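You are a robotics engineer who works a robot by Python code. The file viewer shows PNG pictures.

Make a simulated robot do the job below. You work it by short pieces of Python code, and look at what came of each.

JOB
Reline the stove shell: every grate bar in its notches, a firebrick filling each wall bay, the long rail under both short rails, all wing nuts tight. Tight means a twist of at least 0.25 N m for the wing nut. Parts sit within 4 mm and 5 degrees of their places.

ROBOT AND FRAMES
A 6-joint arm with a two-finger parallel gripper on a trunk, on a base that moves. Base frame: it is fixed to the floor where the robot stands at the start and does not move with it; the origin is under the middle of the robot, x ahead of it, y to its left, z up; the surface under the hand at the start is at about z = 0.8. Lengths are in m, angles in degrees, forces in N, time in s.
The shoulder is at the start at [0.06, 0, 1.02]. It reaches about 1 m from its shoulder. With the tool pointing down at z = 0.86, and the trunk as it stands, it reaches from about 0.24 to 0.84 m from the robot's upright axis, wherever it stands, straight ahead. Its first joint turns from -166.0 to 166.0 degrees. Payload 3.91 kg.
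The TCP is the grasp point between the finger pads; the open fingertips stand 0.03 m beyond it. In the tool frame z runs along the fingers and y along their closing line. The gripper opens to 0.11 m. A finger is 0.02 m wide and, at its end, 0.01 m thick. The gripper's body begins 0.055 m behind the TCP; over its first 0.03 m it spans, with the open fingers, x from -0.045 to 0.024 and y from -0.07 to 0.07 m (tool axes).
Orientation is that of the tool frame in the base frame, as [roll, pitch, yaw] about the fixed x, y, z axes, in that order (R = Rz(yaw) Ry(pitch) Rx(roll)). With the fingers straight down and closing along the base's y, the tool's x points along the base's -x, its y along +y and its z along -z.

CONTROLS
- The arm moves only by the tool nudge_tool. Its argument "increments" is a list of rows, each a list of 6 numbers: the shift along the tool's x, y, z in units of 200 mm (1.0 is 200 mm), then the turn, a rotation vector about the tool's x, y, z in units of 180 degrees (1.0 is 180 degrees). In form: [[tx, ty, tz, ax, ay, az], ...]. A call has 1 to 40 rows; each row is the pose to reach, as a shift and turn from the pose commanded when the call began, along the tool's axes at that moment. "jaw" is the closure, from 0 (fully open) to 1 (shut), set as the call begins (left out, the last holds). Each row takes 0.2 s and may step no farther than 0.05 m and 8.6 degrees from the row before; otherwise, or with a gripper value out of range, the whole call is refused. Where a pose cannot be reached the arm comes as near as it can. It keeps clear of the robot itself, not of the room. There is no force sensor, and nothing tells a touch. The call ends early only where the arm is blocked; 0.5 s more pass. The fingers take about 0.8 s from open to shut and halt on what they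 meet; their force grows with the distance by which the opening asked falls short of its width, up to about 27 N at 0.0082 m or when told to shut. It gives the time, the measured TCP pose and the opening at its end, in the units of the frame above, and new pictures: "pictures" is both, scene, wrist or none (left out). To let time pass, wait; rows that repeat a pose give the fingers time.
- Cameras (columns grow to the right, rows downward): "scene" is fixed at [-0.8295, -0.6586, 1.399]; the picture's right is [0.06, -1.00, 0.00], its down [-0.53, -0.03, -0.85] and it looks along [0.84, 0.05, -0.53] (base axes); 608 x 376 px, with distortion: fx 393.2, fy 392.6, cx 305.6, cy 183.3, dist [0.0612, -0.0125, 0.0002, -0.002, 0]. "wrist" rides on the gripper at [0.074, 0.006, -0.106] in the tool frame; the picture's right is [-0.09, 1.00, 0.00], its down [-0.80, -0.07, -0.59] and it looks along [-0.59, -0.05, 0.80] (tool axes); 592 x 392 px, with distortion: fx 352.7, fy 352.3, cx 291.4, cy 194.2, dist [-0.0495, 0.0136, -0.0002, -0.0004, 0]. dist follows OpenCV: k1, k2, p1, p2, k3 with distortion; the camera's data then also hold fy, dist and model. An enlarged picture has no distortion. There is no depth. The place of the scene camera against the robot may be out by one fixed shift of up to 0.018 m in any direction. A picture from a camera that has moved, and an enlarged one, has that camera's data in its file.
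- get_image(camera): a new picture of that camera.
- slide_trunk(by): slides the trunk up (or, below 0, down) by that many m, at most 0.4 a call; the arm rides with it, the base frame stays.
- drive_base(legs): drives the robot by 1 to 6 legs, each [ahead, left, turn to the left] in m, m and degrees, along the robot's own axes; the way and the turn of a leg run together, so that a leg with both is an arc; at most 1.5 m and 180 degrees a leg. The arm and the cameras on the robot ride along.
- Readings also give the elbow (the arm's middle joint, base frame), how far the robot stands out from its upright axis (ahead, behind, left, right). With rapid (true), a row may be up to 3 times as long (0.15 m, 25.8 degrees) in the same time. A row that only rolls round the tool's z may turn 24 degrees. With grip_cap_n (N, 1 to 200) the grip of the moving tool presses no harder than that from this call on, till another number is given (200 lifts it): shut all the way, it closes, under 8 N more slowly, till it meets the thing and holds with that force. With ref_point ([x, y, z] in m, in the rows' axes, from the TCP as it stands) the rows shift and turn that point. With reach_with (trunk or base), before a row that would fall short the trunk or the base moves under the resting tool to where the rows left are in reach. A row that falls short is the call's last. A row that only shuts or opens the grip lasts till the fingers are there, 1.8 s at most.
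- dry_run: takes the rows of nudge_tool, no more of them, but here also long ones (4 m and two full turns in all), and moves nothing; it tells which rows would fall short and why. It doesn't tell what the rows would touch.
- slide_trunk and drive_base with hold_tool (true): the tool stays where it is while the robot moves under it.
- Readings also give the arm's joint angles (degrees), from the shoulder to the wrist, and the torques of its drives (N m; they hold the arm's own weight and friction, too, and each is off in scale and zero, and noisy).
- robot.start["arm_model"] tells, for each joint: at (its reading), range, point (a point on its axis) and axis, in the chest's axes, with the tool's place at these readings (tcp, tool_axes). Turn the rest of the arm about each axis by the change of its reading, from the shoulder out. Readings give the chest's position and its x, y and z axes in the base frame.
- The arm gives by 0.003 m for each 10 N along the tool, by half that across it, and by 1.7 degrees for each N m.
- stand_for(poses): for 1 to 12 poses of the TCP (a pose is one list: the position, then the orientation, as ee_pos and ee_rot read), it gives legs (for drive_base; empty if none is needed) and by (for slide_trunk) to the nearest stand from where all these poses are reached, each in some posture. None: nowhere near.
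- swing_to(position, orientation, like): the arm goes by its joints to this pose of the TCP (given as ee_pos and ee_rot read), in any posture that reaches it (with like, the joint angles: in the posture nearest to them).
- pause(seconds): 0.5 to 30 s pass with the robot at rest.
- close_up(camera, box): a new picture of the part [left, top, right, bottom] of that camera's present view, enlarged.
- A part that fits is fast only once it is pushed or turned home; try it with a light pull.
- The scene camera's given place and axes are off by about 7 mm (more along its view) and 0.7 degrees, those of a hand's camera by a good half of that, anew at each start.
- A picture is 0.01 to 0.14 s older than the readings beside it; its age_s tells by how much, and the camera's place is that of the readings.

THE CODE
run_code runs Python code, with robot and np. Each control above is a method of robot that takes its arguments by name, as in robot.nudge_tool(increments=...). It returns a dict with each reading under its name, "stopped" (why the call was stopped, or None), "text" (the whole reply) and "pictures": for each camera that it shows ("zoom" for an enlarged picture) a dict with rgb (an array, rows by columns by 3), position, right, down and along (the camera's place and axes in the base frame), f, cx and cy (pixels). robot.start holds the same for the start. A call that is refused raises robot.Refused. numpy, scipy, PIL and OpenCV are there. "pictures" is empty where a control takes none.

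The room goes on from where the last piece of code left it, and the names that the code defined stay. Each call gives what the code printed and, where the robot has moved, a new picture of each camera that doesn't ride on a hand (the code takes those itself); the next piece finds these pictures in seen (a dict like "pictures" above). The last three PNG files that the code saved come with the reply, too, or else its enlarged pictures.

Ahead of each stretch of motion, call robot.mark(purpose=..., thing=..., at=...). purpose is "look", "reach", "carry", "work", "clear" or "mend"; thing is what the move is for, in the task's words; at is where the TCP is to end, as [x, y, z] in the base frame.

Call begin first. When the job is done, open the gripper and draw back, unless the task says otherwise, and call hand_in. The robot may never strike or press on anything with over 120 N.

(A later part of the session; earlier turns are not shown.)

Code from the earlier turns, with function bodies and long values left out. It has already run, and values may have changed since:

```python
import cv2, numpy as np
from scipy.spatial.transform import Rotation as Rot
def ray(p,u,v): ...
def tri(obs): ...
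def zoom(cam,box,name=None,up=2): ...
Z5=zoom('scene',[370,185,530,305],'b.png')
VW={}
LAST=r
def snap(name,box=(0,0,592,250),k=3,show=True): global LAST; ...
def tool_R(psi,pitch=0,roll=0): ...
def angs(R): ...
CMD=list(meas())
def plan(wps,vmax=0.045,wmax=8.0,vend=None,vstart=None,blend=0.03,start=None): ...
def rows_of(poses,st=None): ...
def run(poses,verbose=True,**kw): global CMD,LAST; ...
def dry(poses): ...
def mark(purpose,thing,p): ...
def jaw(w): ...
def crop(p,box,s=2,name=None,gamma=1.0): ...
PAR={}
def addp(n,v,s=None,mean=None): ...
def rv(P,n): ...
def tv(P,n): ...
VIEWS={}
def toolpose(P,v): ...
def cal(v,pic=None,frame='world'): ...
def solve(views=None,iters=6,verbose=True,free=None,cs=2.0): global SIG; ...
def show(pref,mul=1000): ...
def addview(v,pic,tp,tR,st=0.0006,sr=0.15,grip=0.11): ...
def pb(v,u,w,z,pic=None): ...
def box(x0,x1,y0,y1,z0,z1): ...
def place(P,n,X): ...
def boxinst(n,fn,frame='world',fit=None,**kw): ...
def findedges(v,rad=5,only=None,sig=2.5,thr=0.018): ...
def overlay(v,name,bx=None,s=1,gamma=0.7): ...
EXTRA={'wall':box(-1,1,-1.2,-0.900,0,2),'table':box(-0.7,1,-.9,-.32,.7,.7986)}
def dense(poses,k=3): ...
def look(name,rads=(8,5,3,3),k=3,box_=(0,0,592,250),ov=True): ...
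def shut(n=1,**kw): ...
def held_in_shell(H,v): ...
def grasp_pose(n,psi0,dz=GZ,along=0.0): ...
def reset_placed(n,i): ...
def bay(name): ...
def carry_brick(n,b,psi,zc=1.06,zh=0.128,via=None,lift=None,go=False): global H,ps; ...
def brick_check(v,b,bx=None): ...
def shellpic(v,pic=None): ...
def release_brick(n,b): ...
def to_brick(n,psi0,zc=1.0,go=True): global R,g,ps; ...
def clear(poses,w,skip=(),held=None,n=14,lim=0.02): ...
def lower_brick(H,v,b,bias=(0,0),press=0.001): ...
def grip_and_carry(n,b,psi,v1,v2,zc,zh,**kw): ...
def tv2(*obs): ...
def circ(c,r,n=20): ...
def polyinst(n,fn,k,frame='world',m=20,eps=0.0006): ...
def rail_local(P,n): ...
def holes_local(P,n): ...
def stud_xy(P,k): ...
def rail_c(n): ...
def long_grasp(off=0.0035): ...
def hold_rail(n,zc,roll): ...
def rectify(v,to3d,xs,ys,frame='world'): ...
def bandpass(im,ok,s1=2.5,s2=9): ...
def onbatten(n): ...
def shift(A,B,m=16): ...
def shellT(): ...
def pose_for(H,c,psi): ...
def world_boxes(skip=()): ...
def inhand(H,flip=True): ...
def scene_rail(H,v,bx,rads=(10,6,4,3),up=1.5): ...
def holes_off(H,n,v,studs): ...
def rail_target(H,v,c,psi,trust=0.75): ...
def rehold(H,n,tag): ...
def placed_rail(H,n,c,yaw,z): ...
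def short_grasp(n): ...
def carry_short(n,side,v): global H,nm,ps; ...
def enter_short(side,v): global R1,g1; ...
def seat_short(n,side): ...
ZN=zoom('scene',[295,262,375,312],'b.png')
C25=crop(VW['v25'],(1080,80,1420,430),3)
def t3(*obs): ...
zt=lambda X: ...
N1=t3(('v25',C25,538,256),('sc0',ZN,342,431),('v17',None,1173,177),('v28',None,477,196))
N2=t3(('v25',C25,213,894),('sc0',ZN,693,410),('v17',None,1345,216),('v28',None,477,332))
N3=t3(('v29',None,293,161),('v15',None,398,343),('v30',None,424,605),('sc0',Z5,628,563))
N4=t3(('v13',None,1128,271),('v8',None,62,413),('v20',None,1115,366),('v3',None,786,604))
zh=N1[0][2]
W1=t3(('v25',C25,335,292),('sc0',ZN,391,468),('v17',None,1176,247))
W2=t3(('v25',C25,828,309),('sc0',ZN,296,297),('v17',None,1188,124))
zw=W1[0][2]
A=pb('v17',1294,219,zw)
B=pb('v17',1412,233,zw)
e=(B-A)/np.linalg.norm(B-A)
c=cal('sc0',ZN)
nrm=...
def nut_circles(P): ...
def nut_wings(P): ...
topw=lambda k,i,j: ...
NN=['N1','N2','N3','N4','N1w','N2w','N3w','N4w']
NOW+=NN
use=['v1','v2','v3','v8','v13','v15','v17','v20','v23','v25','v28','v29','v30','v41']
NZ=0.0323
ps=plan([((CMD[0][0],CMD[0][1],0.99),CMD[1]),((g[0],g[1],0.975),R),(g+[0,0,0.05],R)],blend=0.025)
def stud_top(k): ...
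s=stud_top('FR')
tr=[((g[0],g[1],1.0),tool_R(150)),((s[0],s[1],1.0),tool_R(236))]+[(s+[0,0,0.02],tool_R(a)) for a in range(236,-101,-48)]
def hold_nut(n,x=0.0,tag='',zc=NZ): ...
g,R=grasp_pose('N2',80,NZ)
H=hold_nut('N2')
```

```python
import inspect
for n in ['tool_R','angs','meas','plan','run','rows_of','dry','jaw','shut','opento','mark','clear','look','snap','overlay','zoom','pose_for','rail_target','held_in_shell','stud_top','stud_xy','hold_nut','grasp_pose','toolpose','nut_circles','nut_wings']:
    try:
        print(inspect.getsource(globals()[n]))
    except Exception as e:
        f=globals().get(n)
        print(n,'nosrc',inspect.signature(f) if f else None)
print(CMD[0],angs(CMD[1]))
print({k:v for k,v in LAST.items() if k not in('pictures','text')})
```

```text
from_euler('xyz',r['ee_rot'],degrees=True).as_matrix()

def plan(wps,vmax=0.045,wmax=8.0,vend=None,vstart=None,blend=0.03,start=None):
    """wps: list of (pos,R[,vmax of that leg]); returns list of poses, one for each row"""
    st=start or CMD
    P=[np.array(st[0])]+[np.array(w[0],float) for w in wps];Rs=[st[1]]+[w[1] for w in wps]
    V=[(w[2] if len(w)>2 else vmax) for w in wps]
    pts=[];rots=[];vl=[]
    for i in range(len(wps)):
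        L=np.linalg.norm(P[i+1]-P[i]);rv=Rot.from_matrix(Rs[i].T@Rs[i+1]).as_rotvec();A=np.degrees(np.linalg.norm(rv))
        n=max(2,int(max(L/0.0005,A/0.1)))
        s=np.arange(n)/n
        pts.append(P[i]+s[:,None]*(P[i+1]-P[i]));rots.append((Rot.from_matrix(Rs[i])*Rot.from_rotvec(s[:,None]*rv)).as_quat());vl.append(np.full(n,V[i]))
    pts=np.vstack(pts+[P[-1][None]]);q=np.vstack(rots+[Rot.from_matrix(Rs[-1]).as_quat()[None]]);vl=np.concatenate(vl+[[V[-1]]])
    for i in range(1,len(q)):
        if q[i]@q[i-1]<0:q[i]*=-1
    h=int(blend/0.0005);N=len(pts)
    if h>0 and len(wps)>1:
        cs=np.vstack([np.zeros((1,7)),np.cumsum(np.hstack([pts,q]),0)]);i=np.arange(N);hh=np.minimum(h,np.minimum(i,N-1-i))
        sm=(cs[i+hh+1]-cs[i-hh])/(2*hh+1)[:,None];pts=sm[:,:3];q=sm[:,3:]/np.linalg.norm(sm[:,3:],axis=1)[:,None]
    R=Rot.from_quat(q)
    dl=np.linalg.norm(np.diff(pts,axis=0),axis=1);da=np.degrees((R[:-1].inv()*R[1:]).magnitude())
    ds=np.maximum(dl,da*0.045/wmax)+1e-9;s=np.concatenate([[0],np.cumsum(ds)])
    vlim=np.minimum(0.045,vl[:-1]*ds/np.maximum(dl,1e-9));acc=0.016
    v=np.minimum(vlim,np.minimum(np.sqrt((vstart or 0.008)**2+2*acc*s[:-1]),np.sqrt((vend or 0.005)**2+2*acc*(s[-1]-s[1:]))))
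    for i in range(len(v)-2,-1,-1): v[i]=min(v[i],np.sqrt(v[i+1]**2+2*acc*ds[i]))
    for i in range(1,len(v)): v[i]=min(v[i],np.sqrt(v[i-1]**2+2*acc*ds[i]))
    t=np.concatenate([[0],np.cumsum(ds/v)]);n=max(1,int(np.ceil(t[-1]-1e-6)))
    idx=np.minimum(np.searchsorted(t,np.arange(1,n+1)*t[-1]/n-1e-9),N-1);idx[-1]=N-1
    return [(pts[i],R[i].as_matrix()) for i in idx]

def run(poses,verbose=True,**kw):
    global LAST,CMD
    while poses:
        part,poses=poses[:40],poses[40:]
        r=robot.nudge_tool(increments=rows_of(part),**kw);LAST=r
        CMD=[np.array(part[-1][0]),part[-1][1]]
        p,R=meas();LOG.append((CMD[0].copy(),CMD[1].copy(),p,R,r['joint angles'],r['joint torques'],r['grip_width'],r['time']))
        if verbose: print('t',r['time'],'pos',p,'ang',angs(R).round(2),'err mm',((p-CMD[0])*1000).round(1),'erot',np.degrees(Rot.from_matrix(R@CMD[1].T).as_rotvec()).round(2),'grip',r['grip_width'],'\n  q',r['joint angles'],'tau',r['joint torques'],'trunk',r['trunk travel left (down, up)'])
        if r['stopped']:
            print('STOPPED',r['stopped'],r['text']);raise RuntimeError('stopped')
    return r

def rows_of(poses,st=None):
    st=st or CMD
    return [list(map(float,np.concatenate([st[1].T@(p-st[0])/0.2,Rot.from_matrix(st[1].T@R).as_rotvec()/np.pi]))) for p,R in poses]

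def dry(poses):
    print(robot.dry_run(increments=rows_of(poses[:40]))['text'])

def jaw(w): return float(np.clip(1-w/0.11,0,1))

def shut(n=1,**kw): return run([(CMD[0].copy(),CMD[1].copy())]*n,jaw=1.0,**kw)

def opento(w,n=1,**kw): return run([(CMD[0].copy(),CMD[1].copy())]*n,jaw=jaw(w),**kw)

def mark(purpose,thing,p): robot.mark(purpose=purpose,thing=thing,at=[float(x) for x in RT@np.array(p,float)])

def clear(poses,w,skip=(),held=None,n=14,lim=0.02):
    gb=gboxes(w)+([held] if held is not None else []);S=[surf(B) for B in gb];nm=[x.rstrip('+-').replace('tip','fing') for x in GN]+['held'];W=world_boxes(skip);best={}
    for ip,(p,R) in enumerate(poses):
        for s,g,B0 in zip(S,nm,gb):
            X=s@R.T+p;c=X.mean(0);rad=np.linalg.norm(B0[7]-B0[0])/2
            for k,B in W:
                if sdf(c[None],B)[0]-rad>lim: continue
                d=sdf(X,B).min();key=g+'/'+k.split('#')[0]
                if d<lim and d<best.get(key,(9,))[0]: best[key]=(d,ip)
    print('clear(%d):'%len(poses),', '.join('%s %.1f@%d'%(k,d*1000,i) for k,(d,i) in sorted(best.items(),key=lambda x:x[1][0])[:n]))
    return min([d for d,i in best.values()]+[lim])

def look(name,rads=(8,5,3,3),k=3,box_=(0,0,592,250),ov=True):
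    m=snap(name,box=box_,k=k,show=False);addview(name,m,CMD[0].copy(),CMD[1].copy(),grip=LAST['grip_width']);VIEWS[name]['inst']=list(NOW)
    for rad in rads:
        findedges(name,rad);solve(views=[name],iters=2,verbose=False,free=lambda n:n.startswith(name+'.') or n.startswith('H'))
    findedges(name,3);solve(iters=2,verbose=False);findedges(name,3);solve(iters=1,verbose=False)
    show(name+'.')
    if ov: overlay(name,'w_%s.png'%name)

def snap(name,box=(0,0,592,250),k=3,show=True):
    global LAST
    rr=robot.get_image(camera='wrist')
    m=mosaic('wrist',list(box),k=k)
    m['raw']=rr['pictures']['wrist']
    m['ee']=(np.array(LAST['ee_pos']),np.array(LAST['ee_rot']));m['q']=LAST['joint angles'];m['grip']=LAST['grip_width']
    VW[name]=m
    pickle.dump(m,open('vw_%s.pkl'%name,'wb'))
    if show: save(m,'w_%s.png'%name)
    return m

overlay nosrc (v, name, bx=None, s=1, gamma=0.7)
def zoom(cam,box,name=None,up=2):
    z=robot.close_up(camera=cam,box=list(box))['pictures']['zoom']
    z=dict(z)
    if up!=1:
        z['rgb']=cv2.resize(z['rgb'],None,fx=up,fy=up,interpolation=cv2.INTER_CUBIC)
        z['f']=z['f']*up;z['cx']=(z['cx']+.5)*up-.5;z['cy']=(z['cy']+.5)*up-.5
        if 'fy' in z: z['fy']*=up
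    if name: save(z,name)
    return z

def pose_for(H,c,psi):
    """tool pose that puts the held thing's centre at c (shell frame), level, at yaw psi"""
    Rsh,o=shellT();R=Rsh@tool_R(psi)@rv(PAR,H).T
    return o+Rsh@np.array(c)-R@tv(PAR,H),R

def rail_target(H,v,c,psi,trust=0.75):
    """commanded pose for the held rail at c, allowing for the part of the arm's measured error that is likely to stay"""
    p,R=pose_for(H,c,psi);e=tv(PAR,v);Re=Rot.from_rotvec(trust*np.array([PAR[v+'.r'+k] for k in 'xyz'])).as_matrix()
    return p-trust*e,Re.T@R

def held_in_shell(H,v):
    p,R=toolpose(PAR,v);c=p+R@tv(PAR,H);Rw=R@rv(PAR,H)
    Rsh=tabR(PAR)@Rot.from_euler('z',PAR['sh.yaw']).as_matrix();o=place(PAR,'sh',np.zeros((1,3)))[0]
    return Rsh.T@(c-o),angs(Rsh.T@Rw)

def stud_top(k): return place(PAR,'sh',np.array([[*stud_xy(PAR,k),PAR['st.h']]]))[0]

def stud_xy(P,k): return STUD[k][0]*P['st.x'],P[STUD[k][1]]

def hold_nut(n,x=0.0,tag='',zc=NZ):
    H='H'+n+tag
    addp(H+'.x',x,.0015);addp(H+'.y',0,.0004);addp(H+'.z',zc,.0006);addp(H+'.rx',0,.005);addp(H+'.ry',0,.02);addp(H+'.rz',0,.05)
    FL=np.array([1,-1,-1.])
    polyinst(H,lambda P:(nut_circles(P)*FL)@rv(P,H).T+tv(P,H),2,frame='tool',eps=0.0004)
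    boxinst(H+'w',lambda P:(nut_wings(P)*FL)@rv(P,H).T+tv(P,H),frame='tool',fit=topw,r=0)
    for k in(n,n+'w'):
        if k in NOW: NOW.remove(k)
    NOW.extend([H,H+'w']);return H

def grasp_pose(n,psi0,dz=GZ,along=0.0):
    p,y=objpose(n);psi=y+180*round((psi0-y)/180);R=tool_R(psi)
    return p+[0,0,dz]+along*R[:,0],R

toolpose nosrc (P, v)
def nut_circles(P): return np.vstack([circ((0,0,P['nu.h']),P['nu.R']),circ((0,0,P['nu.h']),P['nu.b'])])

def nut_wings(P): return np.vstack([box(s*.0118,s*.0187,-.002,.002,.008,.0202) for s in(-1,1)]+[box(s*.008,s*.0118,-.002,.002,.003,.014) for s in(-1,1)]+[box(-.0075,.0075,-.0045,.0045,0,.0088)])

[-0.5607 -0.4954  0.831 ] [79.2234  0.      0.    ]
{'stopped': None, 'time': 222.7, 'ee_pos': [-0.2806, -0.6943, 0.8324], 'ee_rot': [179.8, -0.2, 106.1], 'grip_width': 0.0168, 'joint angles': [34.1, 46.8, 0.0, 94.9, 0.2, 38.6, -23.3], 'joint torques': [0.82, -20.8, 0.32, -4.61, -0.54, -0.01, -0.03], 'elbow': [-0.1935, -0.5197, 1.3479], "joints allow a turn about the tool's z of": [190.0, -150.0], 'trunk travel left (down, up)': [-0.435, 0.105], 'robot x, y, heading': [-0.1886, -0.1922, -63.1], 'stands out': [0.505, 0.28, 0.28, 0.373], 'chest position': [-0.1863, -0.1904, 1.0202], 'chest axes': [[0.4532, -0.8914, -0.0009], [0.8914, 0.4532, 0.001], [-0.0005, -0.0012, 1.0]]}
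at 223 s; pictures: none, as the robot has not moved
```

```python
print(NOW)
show('HN2');show('st.');show('nu.')
print({k:stud_top(k) for k in('FR','FL','BR','BL')})
def nut_box(H):
    return box(-.021,.021,-.0092,.0092,PAR[H+'.z']-.0202,PAR[H+'.z'])
p0=CMD[0].copy();st=stud_top('FR')
psi=224
pT,RT_=pose_for('HN2',[*stud_xy(PAR,'FR'),PAR['st.h']+0.006],psi)
print(pT,angs(RT_))
wps=[(p0+[0,0,0.03],CMD[1],0.03),(np.array([p0[0]+0.03,p0[1]+0.03,0.965]),tool_R(135)),(np.array([pT[0]-0.02,pT[1]-0.015,pT[2]+0.035]),tool_R(205)),(pT+[0,0,0.015],RT_,0.02),(pT,RT_,0.01)]
ps=plan(wps)
print(len(ps));clear(dense(ps),0.018,skip=('N2','N2w'),held=nut_box('HN2'));dry(ps)
```

```text
['shell', 'notch', 'P3', 'P7', 'fbox', 'P4', 'P2', 'P6', 'P5', 'P1', 'Q6', 'Q7', 'Q1', 'Q2', 'Q3', 'Q4', 'Q5', 'SFL', 'SFR', 'SBL', 'SBR', 'Stop', 'T3', 'T3h', 'T2', 'T2h', 'T1', 'T1h', 'N1', 'N3', 'N4', 'N1w', 'N3w', 'N4w', 'HN2', 'HN2w']
HN2.x=0.50(0.46) HN2.y=-0.00(0.16) HN2.z=32.39(0.56) HN2.rx=0.01(0.28) HN2.ry=0.22(0.88) HN2.rz=0.38(0.71)
st.x=160.84(0.15) st.yb=-138.86(1.27) st.yf=136.22(1.27) st.h=146.66(0.31) st.r=0.23(0.00) st.rt=0.19(0.01)
nu.h=9.61(0.15) nu.R=9.15(0.05) nu.b=4.24(0.04)
{'FR': array([-0.4035, -0.3745,  0.945 ]), 'FL': array([-0.0819, -0.3722,  0.9448]), 'BR': array([-0.4016, -0.6496,  0.9457]), 'BL': array([-0.0799, -0.6473,  0.9455])}
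[-0.4032 -0.3741  0.9834] [-135.2118   -0.0988    0.057 ]
22
clear(66): held/SFR 4.0@65, held/table 5.1@0, fing/SFR 7.3@65, fing/table 7.4@0, held/N1w 19.8@0
every row is in reach
at 223 s; pictures: scene
```

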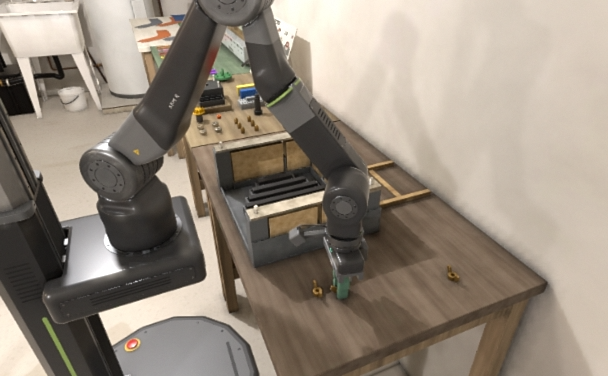

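```python
mark('carry','wing nut',pT-[0,0,0.008])
run(ps)
look('v44')
print(held_in_shell('HN2','v44'),stud_xy(PAR,'FR'),PAR['st.h']);show('HN2')
overlay('v44','w_a.png',(700,380,1150,750),2)
z=zoom('scene',(226,165,306,225),'s_a.png')
```

```text
t 227.6 pos [-0.4031 -0.3733  0.9856] ang [-135.1   -0.1   -0.1] err mm [0.1 0.9 2.2] erot [0.11 0.11 0.11] grip 0.0168 
  q [20.6, 8.6, 0.0, 119.8, -0.1, 51.7, -155.0] tau [0.14, -8.04, 0.4, -6.17, -0.75, 0.08, 0.08] trunk [-0.435, 0.105]
v44.x=0.30(0.22) v44.rx=0.07(0.08) v44.y=0.45(0.30) v44.ry=-0.00(0.07) v44.z=0.41(0.39) v44.rz=0.08(0.05)
(array([-0.1606,  0.1367,  0.1531]), array([-135.9454,    0.1359,   -0.0342])) (np.float64(-0.16077786457904672), np.float64(0.1362175562903172)) 0.14663368178657885
HN2.x=0.54(0.44) HN2.y=0.01(0.14) HN2.z=32.39(0.55) HN2.rx=0.04(0.27) HN2.ry=0.41(0.75) HN2.rz=0.40(0.50)
at 228 s; pictures: scene, w_v44.png, w_a.png, s_a.png
```

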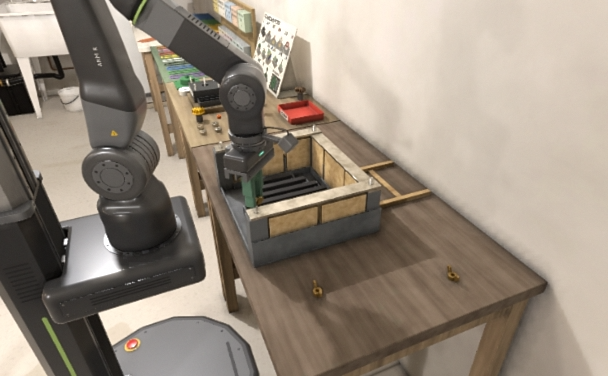

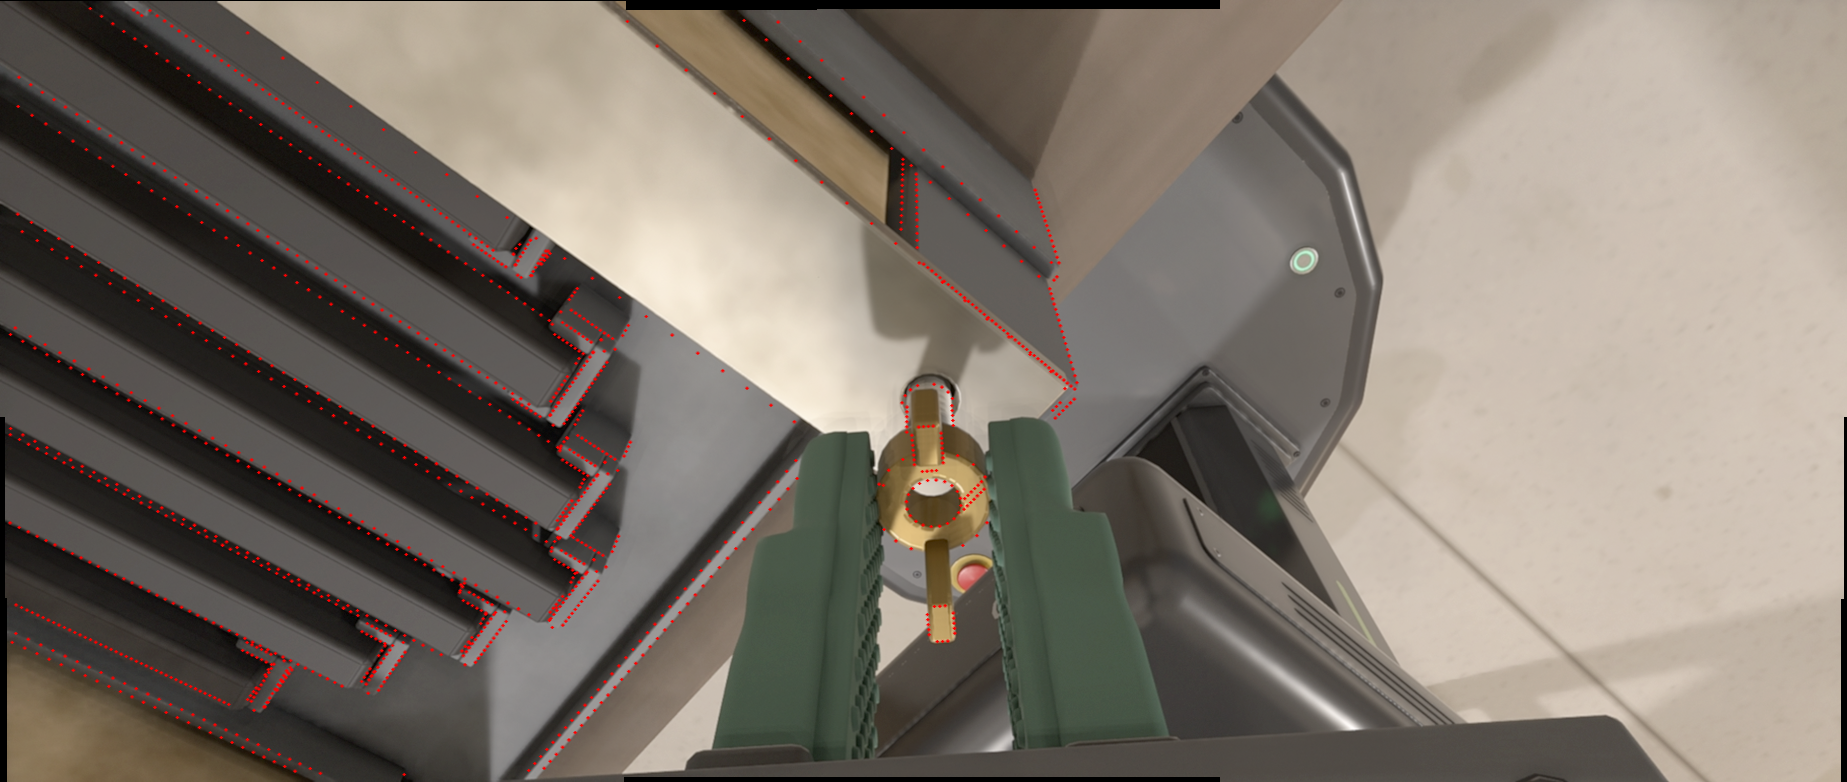

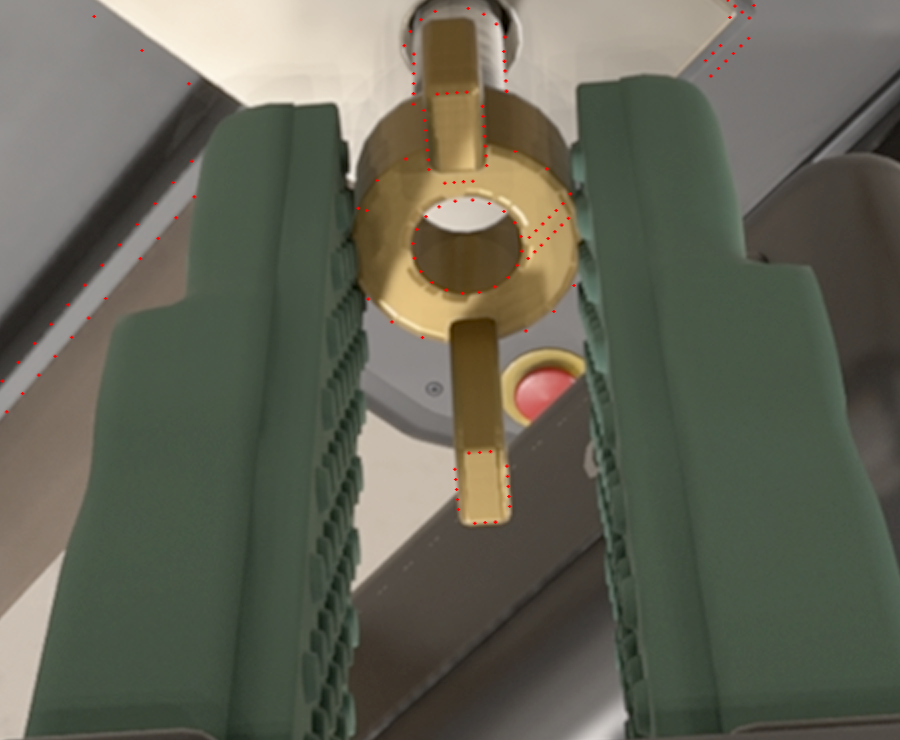

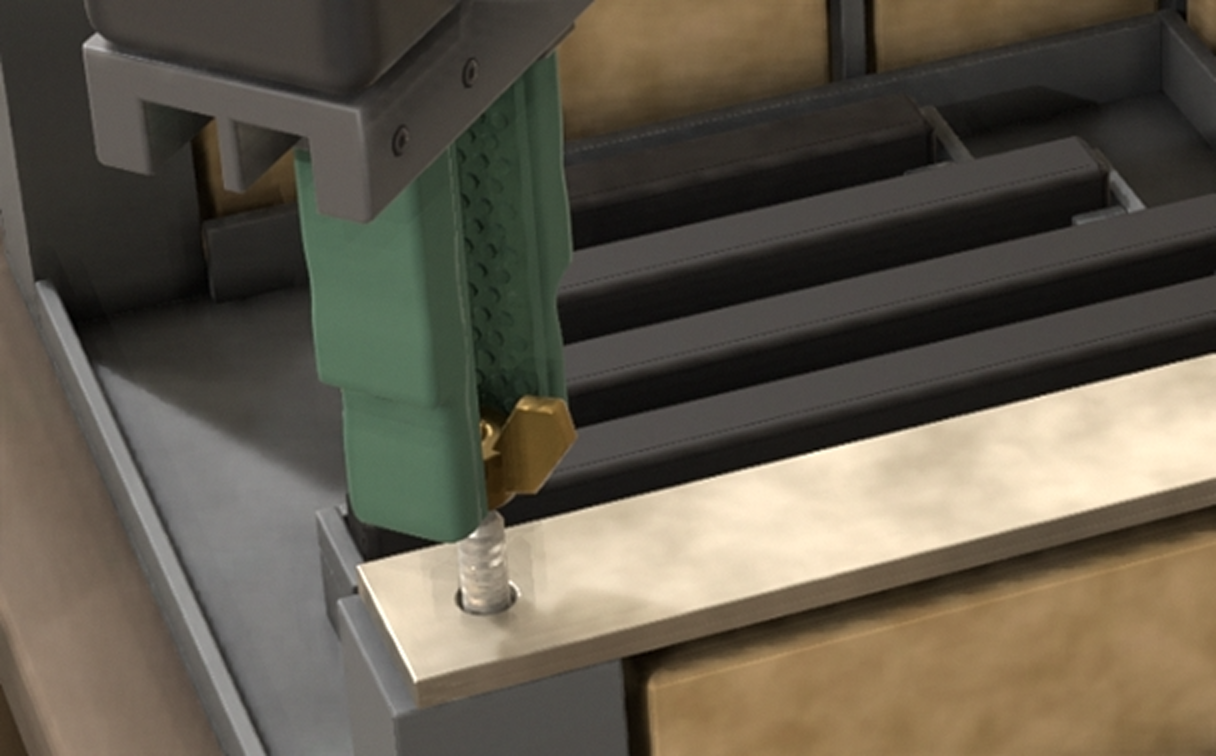

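```python
pT,RT_=rail_target('HN2','v44',[*stud_xy(PAR,'FR'),PAR['st.h']-0.0035],224)
print(pT,angs(RT_))
ps=plan([(pT,RT_,0.003)])
print(len(ps));run(ps)
look('v45',ov=False)
print(held_in_shell('HN2','v45'),stud_xy(PAR,'FR'),PAR['st.h']);show('HN2')
overlay('v45','w_a.png',(700,330,1150,700),2)
z=zoom('scene',(236,180,286,220),'s_a.png')
```

```text
[-0.4035 -0.3746  0.9735] [-135.2467   -0.248     0.08  ]
4
t 229.5 pos [-0.4054 -0.3759  0.9744] ang [-135.1   -0.2   -0.1] err mm [-2.  -1.3  0.9] erot [0.09 0.16 0.15] grip 0.0168 
  q [20.8, 10.5, 0.0, 120.3, -0.1, 49.4, -155.2] tau [0.32, -7.93, -0.09, -6.55, -0.66, -0.08, -0.01] trunk [-0.435, 0.105]
v45.x=-0.38(0.22) v45.rx=-0.14(0.08) v45.y=-0.22(0.28) v45.ry=0.03(0.07) v45.z=-0.07(0.40) v45.rz=-0.08(0.05)
(array([-0.1615,  0.1355,  0.1427]), array([-136.1177,    0.2833,    0.1442])) (np.float64(-0.16075776198798203), np.float64(0.13621246969467585)) 0.14663003816955983
HN2.x=0.57(0.43) HN2.y=0.03(0.12) HN2.z=32.39(0.54) HN2.rx=0.06(0.27) HN2.ry=0.54(0.65) HN2.rz=0.38(0.41)
at 230 s; pictures: scene, w_a.png, s_a.png
```

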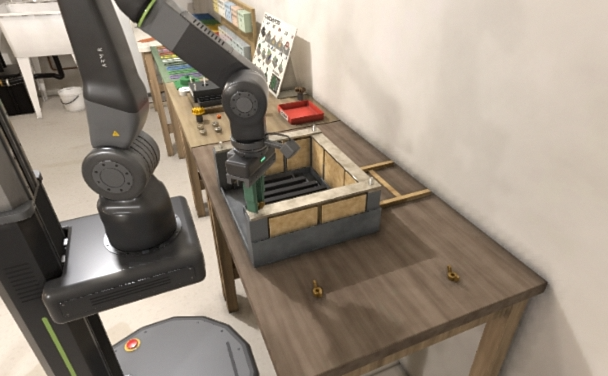

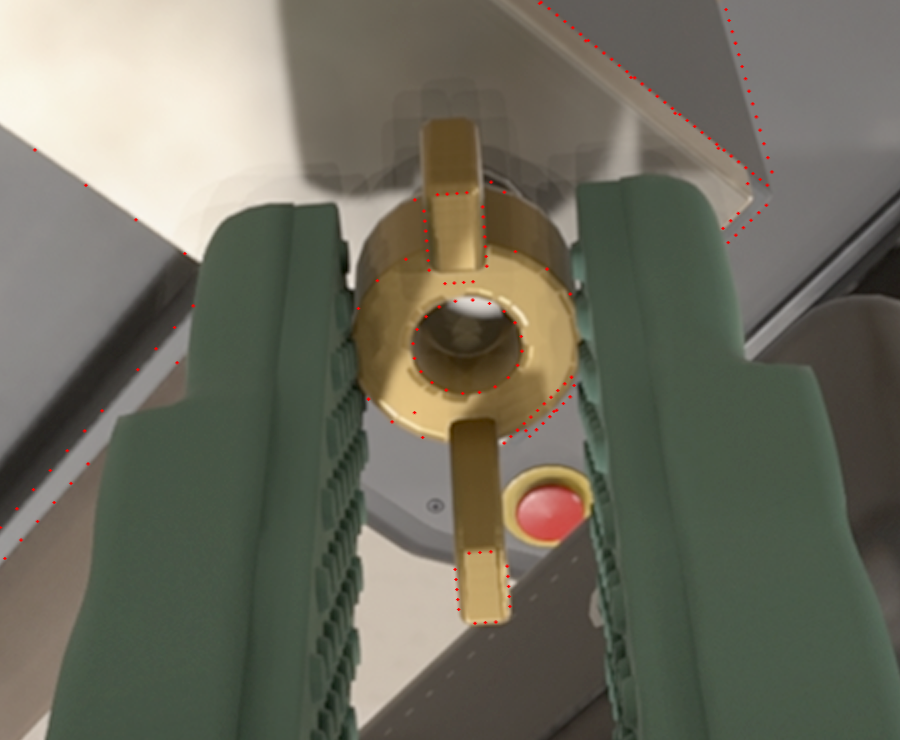

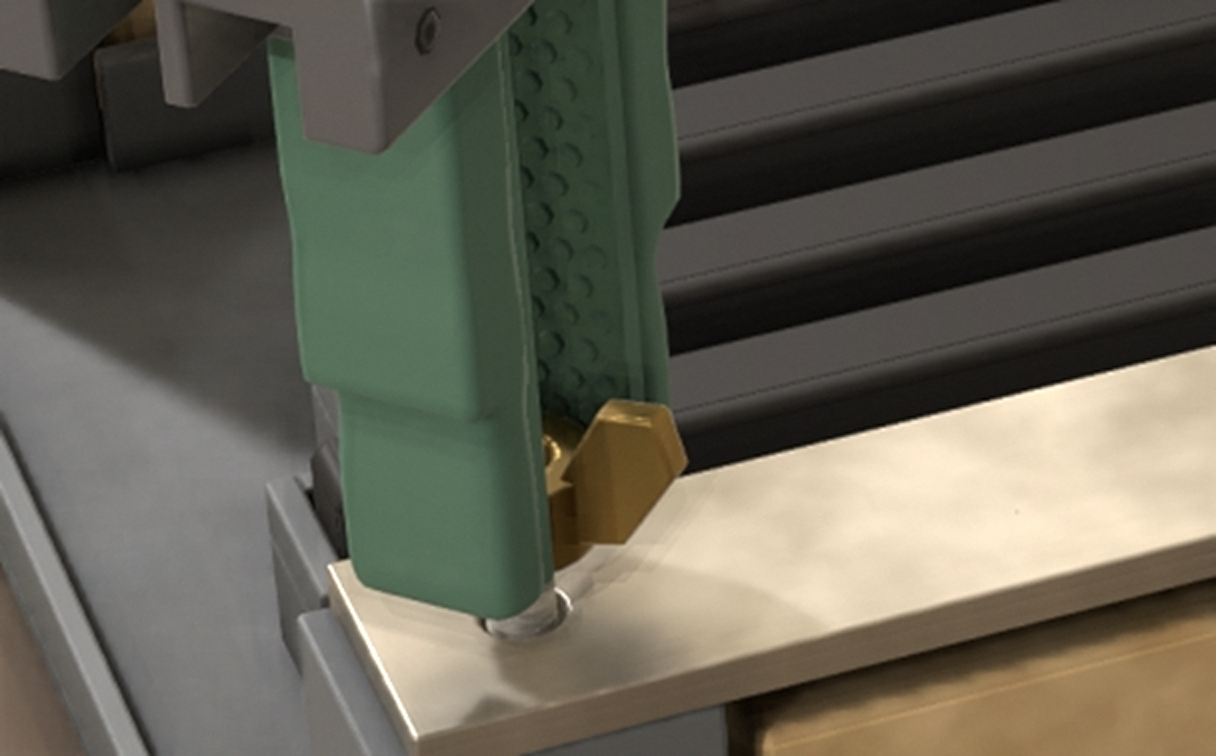

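```python
pT=CMD[0]+[0.0005,0.0005,-0.003]
run(plan([(pT,CMD[1],0.003)]))
look('v46',ov=False)
print(held_in_shell('HN2','v46'),stud_xy(PAR,'FR'),PAR['st.h']);show('HN2')
overlay('v46','w_a.png',(700,330,1150,700),2)
z=zoom('scene',(236,180,286,220),'s_a.png')
```

```text
t 230.1 pos [-0.4039 -0.3741  0.9717] ang [-135.1   -0.1   -0.1] err mm [-1.   0.   1.2] erot [0.02 0.23 0.15] grip 0.0168 
  q [20.8, 10.7, 0.0, 120.7, -0.1, 48.7, -155.2] tau [0.28, -8.56, 0.04, -5.08, -0.73, -0.05, -0.04] trunk [-0.435, 0.105]
v46.x=-0.14(0.20) v46.rx=-0.23(0.08) v46.y=0.09(0.26) v46.ry=0.30(0.06) v46.z=0.12(0.35) v46.rz=0.02(0.05)
(array([-0.1609,  0.1363,  0.1398]), array([-136.0212,    0.6398,    0.0428])) (np.float64(-0.16075563474369564), np.float64(0.1362046311396476)) 0.1466590939068339
HN2.x=0.57(0.42) HN2.y=0.03(0.12) HN2.z=32.40(0.53) HN2.rx=0.07(0.26) HN2.ry=0.62(0.59) HN2.rz=0.39(0.36)
at 230 s; pictures: scene, w_a.png, s_a.png
```

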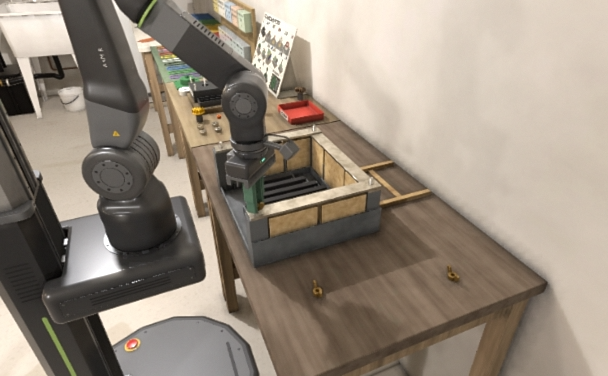

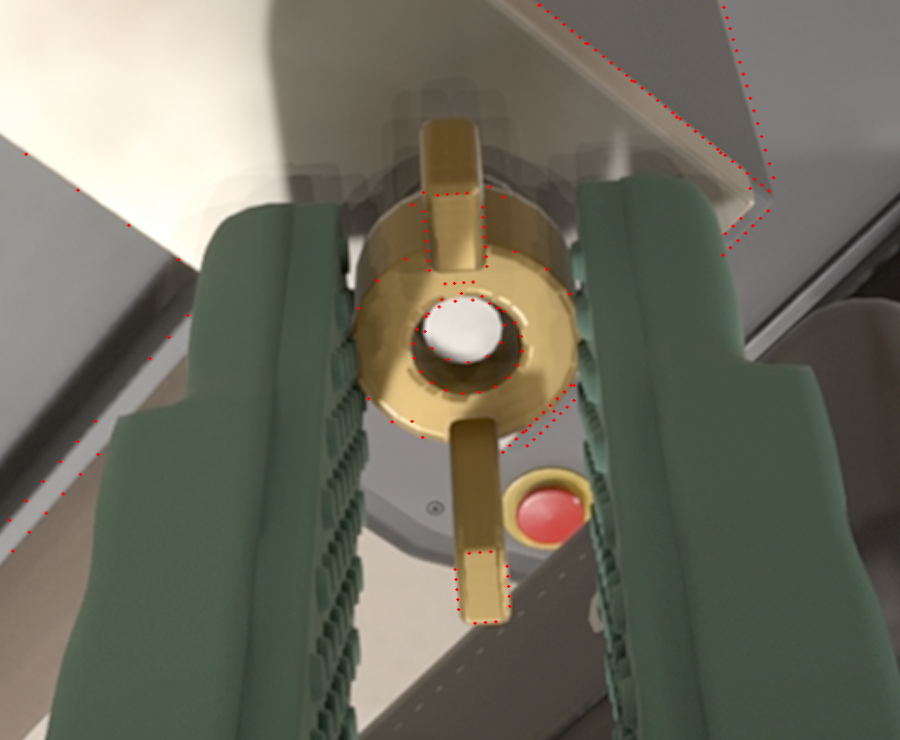

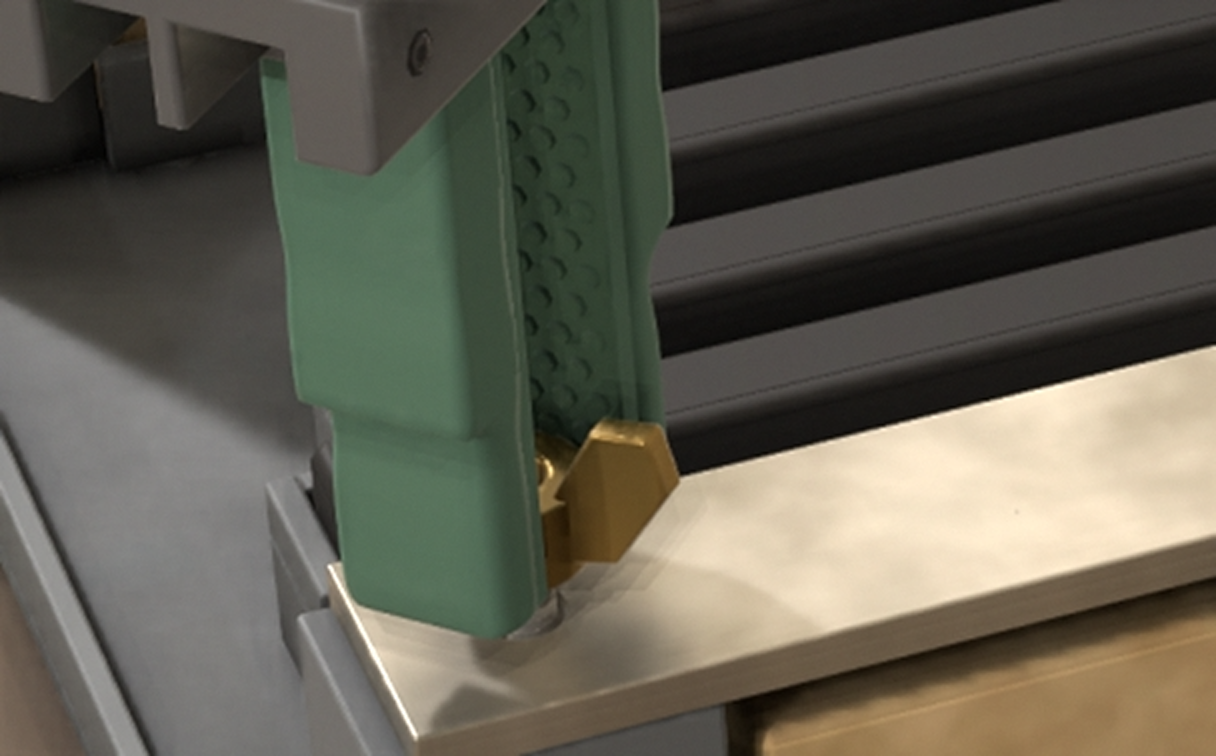

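```python
pT=CMD[0]+[0.0,0.0,-0.0035]
run(plan([(pT,CMD[1],0.003)]))
look('v47',ov=False)
print(held_in_shell('HN2','v47'),stud_xy(PAR,'FR'),PAR['st.h']);show('HN2')
overlay('v47','w_a.png',(700,330,1150,700),2)
z=zoom('scene',(236,180,286,220),'s_a.png')
```

```text
t 230.8 pos [-0.4039 -0.3751  0.9681] ang [-135.1   -0.    -0.1] err mm [-0.9 -1.   1.1] erot [-0.05  0.3   0.15] grip 0.0171 
  q [20.5, 11.1, 0.0, 121.0, -0.2, 47.9, -154.8] tau [-0.67, -7.81, -0.06, -4.11, -0.2, 0.23, 0.02] trunk [-0.435, 0.105]
v47.x=-0.01(0.19) v47.rx=-0.23(0.07) v47.y=-0.12(0.25) v47.ry=0.37(0.06) v47.z=0.35(0.34) v47.rz=-0.02(0.05)
(array([-0.1608,  0.1361,  0.1365]), array([-136.0615,    0.7269,    0.0015])) (np.float64(-0.16076262399041133), np.float64(0.13618561349057828)) 0.1466830389609755
HN2.x=0.60(0.41) HN2.y=0.03(0.11) HN2.z=32.42(0.52) HN2.rx=0.08(0.26) HN2.ry=0.64(0.57) HN2.rz=0.39(0.32)
at 231 s; pictures: scene, w_a.png, s_a.png
```

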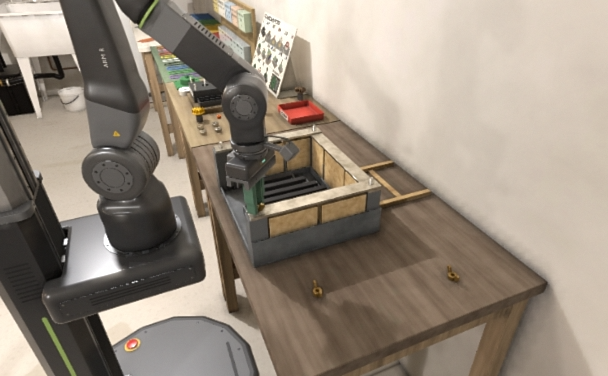

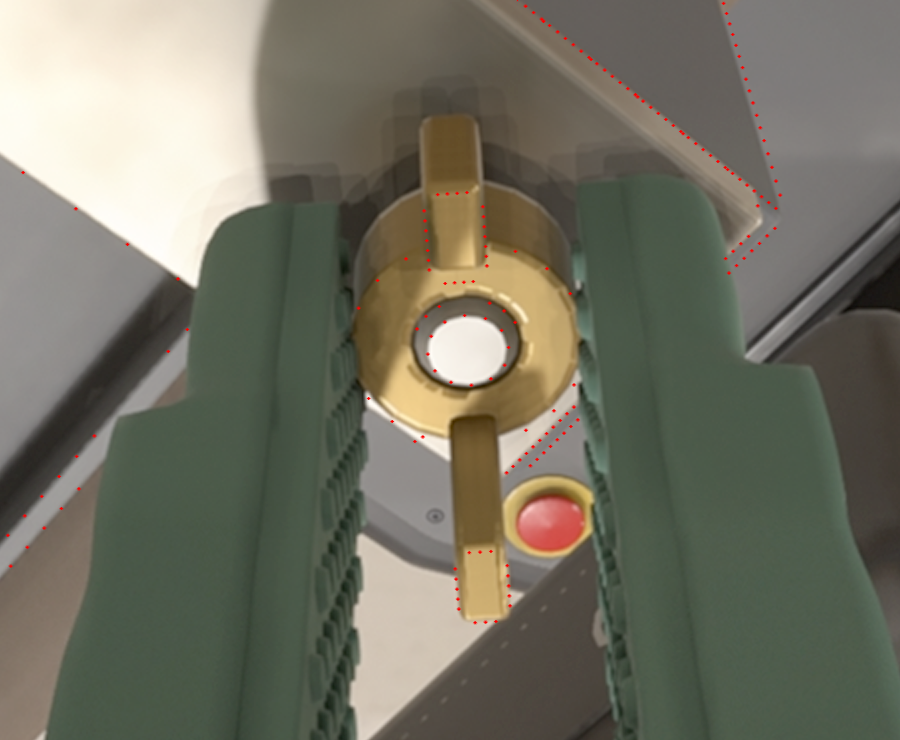

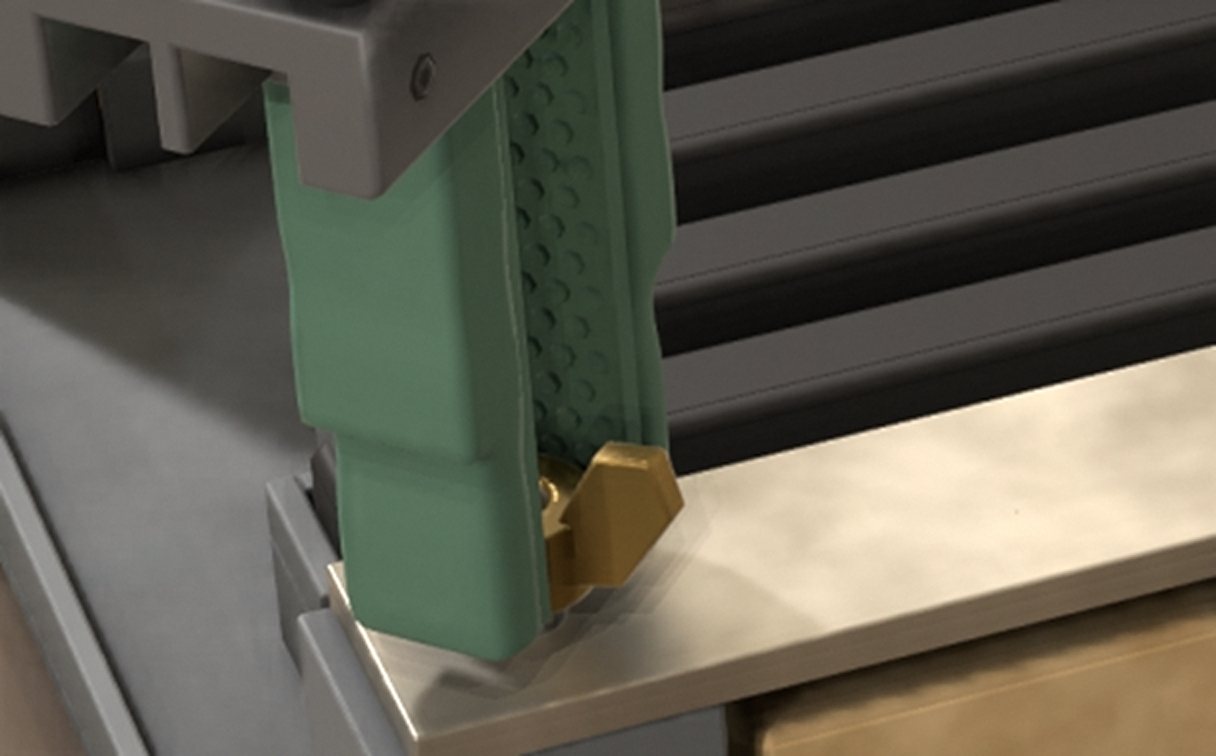

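```python
def profile(A,step=22.,acc=8.):
    """row angles for a turn of A degrees that starts and ends softly"""
    n=1
    while True:
        v=np.minimum(step,np.minimum(acc*np.arange(1,n+1),acc*np.arange(n,0,-1)))
        if v.sum()>=abs(A)-1e-9: break
        n+=1
    return np.cumsum(v)/v.sum()*A
def rollposes(A,dz=0.,hx=0.,step=22.,acc=8.,dxy=(0,0),st=None):
    """A>0: clockwise seen from above, about an axis hx along the tool's x"""
    p0,R0=st or CMD;c=p0+R0[:,0]*hx;out=[]
    for a in profile(A,step,acc):
        R=R0@Rot.from_euler('z',a,degrees=True).as_matrix()
        out.append((c-R[:,0]*hx+np.array([*dxy,dz])*a/A,R))
    return out
def stud_nut(K,k,z0,yaw0):
    addp(K+'.z',z0,.002);addp(K+'.yaw',np.radians(yaw0),.1);addp(K+'.dx',0,.0002);addp(K+'.dy',0,.0002)
    T=lambda P,X:place(P,'sh',X@Rot.from_euler('z',P[K+'.yaw']).as_matrix().T+np.array([stud_xy(P,k)[0]+P[K+'.dx'],stud_xy(P,k)[1]+P[K+'.dy'],P[K+'.z']]))
    polyinst(K,lambda P:T(P,nut_circles(P)),2,eps=0.0004)
    boxinst(K+'w',lambda P:T(P,nut_wings(P)),fit=topw,r=0)
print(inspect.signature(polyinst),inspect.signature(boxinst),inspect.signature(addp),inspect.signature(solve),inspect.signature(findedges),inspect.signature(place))
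ps=rollposes(120,dz=-0.001,hx=0.0006)
print(rows_of(ps))
mark('work','wing nut',ps[-1][0])
try:
    run(ps)
except robot.Refused as e:
    print('refused',e)
```

```text
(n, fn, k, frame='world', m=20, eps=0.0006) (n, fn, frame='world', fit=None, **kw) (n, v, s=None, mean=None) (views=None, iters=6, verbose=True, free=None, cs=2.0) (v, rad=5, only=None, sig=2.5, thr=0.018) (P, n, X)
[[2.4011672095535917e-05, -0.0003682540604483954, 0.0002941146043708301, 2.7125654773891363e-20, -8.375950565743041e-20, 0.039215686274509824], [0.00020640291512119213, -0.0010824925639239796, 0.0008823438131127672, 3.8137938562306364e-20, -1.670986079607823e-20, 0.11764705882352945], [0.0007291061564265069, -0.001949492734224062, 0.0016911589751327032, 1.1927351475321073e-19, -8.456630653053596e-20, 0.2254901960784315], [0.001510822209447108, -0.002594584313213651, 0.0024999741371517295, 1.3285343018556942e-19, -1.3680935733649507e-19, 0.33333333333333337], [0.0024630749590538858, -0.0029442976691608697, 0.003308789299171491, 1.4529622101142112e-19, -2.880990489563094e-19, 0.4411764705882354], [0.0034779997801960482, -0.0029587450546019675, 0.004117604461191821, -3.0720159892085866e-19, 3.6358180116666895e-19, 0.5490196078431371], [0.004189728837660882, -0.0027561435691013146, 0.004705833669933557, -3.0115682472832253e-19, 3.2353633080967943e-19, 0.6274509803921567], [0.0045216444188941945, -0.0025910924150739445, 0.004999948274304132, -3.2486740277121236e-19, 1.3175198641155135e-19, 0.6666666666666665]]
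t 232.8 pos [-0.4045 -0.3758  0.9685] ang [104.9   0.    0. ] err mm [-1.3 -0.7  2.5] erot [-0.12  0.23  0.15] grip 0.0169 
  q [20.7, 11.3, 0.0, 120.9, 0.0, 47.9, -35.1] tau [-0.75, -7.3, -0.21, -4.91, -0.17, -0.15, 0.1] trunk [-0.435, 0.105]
at 233 s; pictures: scene
```

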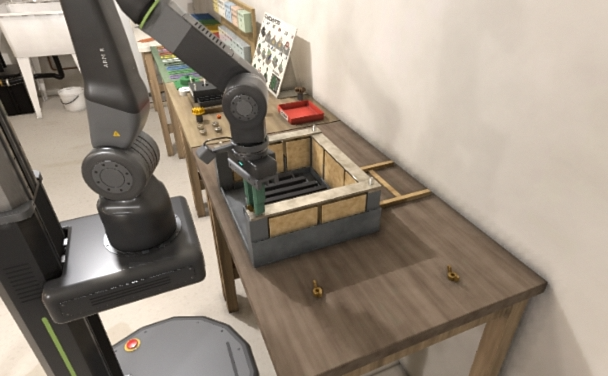

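```python
for k in('HN2','HN2w'):
    NOW.remove(k)
# refit the last view with the nut tied to the stud, not to the hand
stud_nut('K47','FR',0.1365,-136.06)
VIEWS['v47']['inst']=list(NOW)+['K47','K47w']
for rad in(5,3,3):
    findedges('v47',rad);solve(views=['v47'],iters=2,verbose=False,free=lambda n:n.startswith('v47.') or n.startswith('K47'))
show('K47');show('v47.')
def nlook(name,k,z0,yaw0,pic=True):
    K='K'+name[1:];stud_nut(K,k,z0,yaw0)
    m=snap(name,box=(0,0,592,250),k=3,show=False);addview(name,m,CMD[0].copy(),CMD[1].copy(),grip=LAST['grip_width']);VIEWS[name]['inst']=list(NOW)+[K,K+'w']
    for rad in(8,5,3,3):
        findedges(name,rad);solve(views=[name],iters=2,verbose=False,free=lambda n:n.startswith(name+'.') or n.startswith(K+'.'))
    show(name+'.');show(K+'.')
    p,R=toolpose(PAR,name);c=place(PAR,'sh',np.array([[stud_xy(PAR,k)[0]+PAR[K+'.dx'],stud_xy(PAR,k)[1]+PAR[K+'.dy'],PAR[K+'.z']]]))[0]
    print('nut in tool mm',(R.T@(c-p)*1000).round(2),'nut yaw (table)',np.degrees(PAR[K+'.yaw']+PAR['sh.yaw']).round(2),'tool',angs(R).round(2))
    if pic: overlay(name,'w_%s.png'%name,(700,330,1150,700),2)
nlook('v48','FR',0.136,104)
overlay('v47','w_a.png',(700,330,1150,700),2)
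z=zoom('scene',(236,180,286,220),'s_a.png')
```

```text
K47.z=135.86(0.52) K47.yaw=-136.18(0.68) K47.dx=0.01(0.17) K47.dy=-0.01(0.17)
v47.x=-0.11(0.10) v47.rx=-0.06(0.06) v47.y=-0.28(0.18) v47.ry=0.35(0.05) v47.z=0.50(0.31) v47.rz=-0.12(0.04)
v48.x=-0.25(0.10) v48.rx=-0.17(0.06) v48.y=0.62(0.13) v48.ry=0.06(0.04) v48.z=0.69(0.23) v48.rz=-0.06(0.03)
K48.z=134.90(0.51) K48.yaw=104.01(0.71) K48.dx=0.02(0.14) K48.dy=0.01(0.19)
nut in tool mm [-0.05 -0.04 33.38] nut yaw (table) 104.42 tool [104.7   -0.1   -0.16]
at 233 s; pictures: w_v48.png, w_a.png, s_a.png
```

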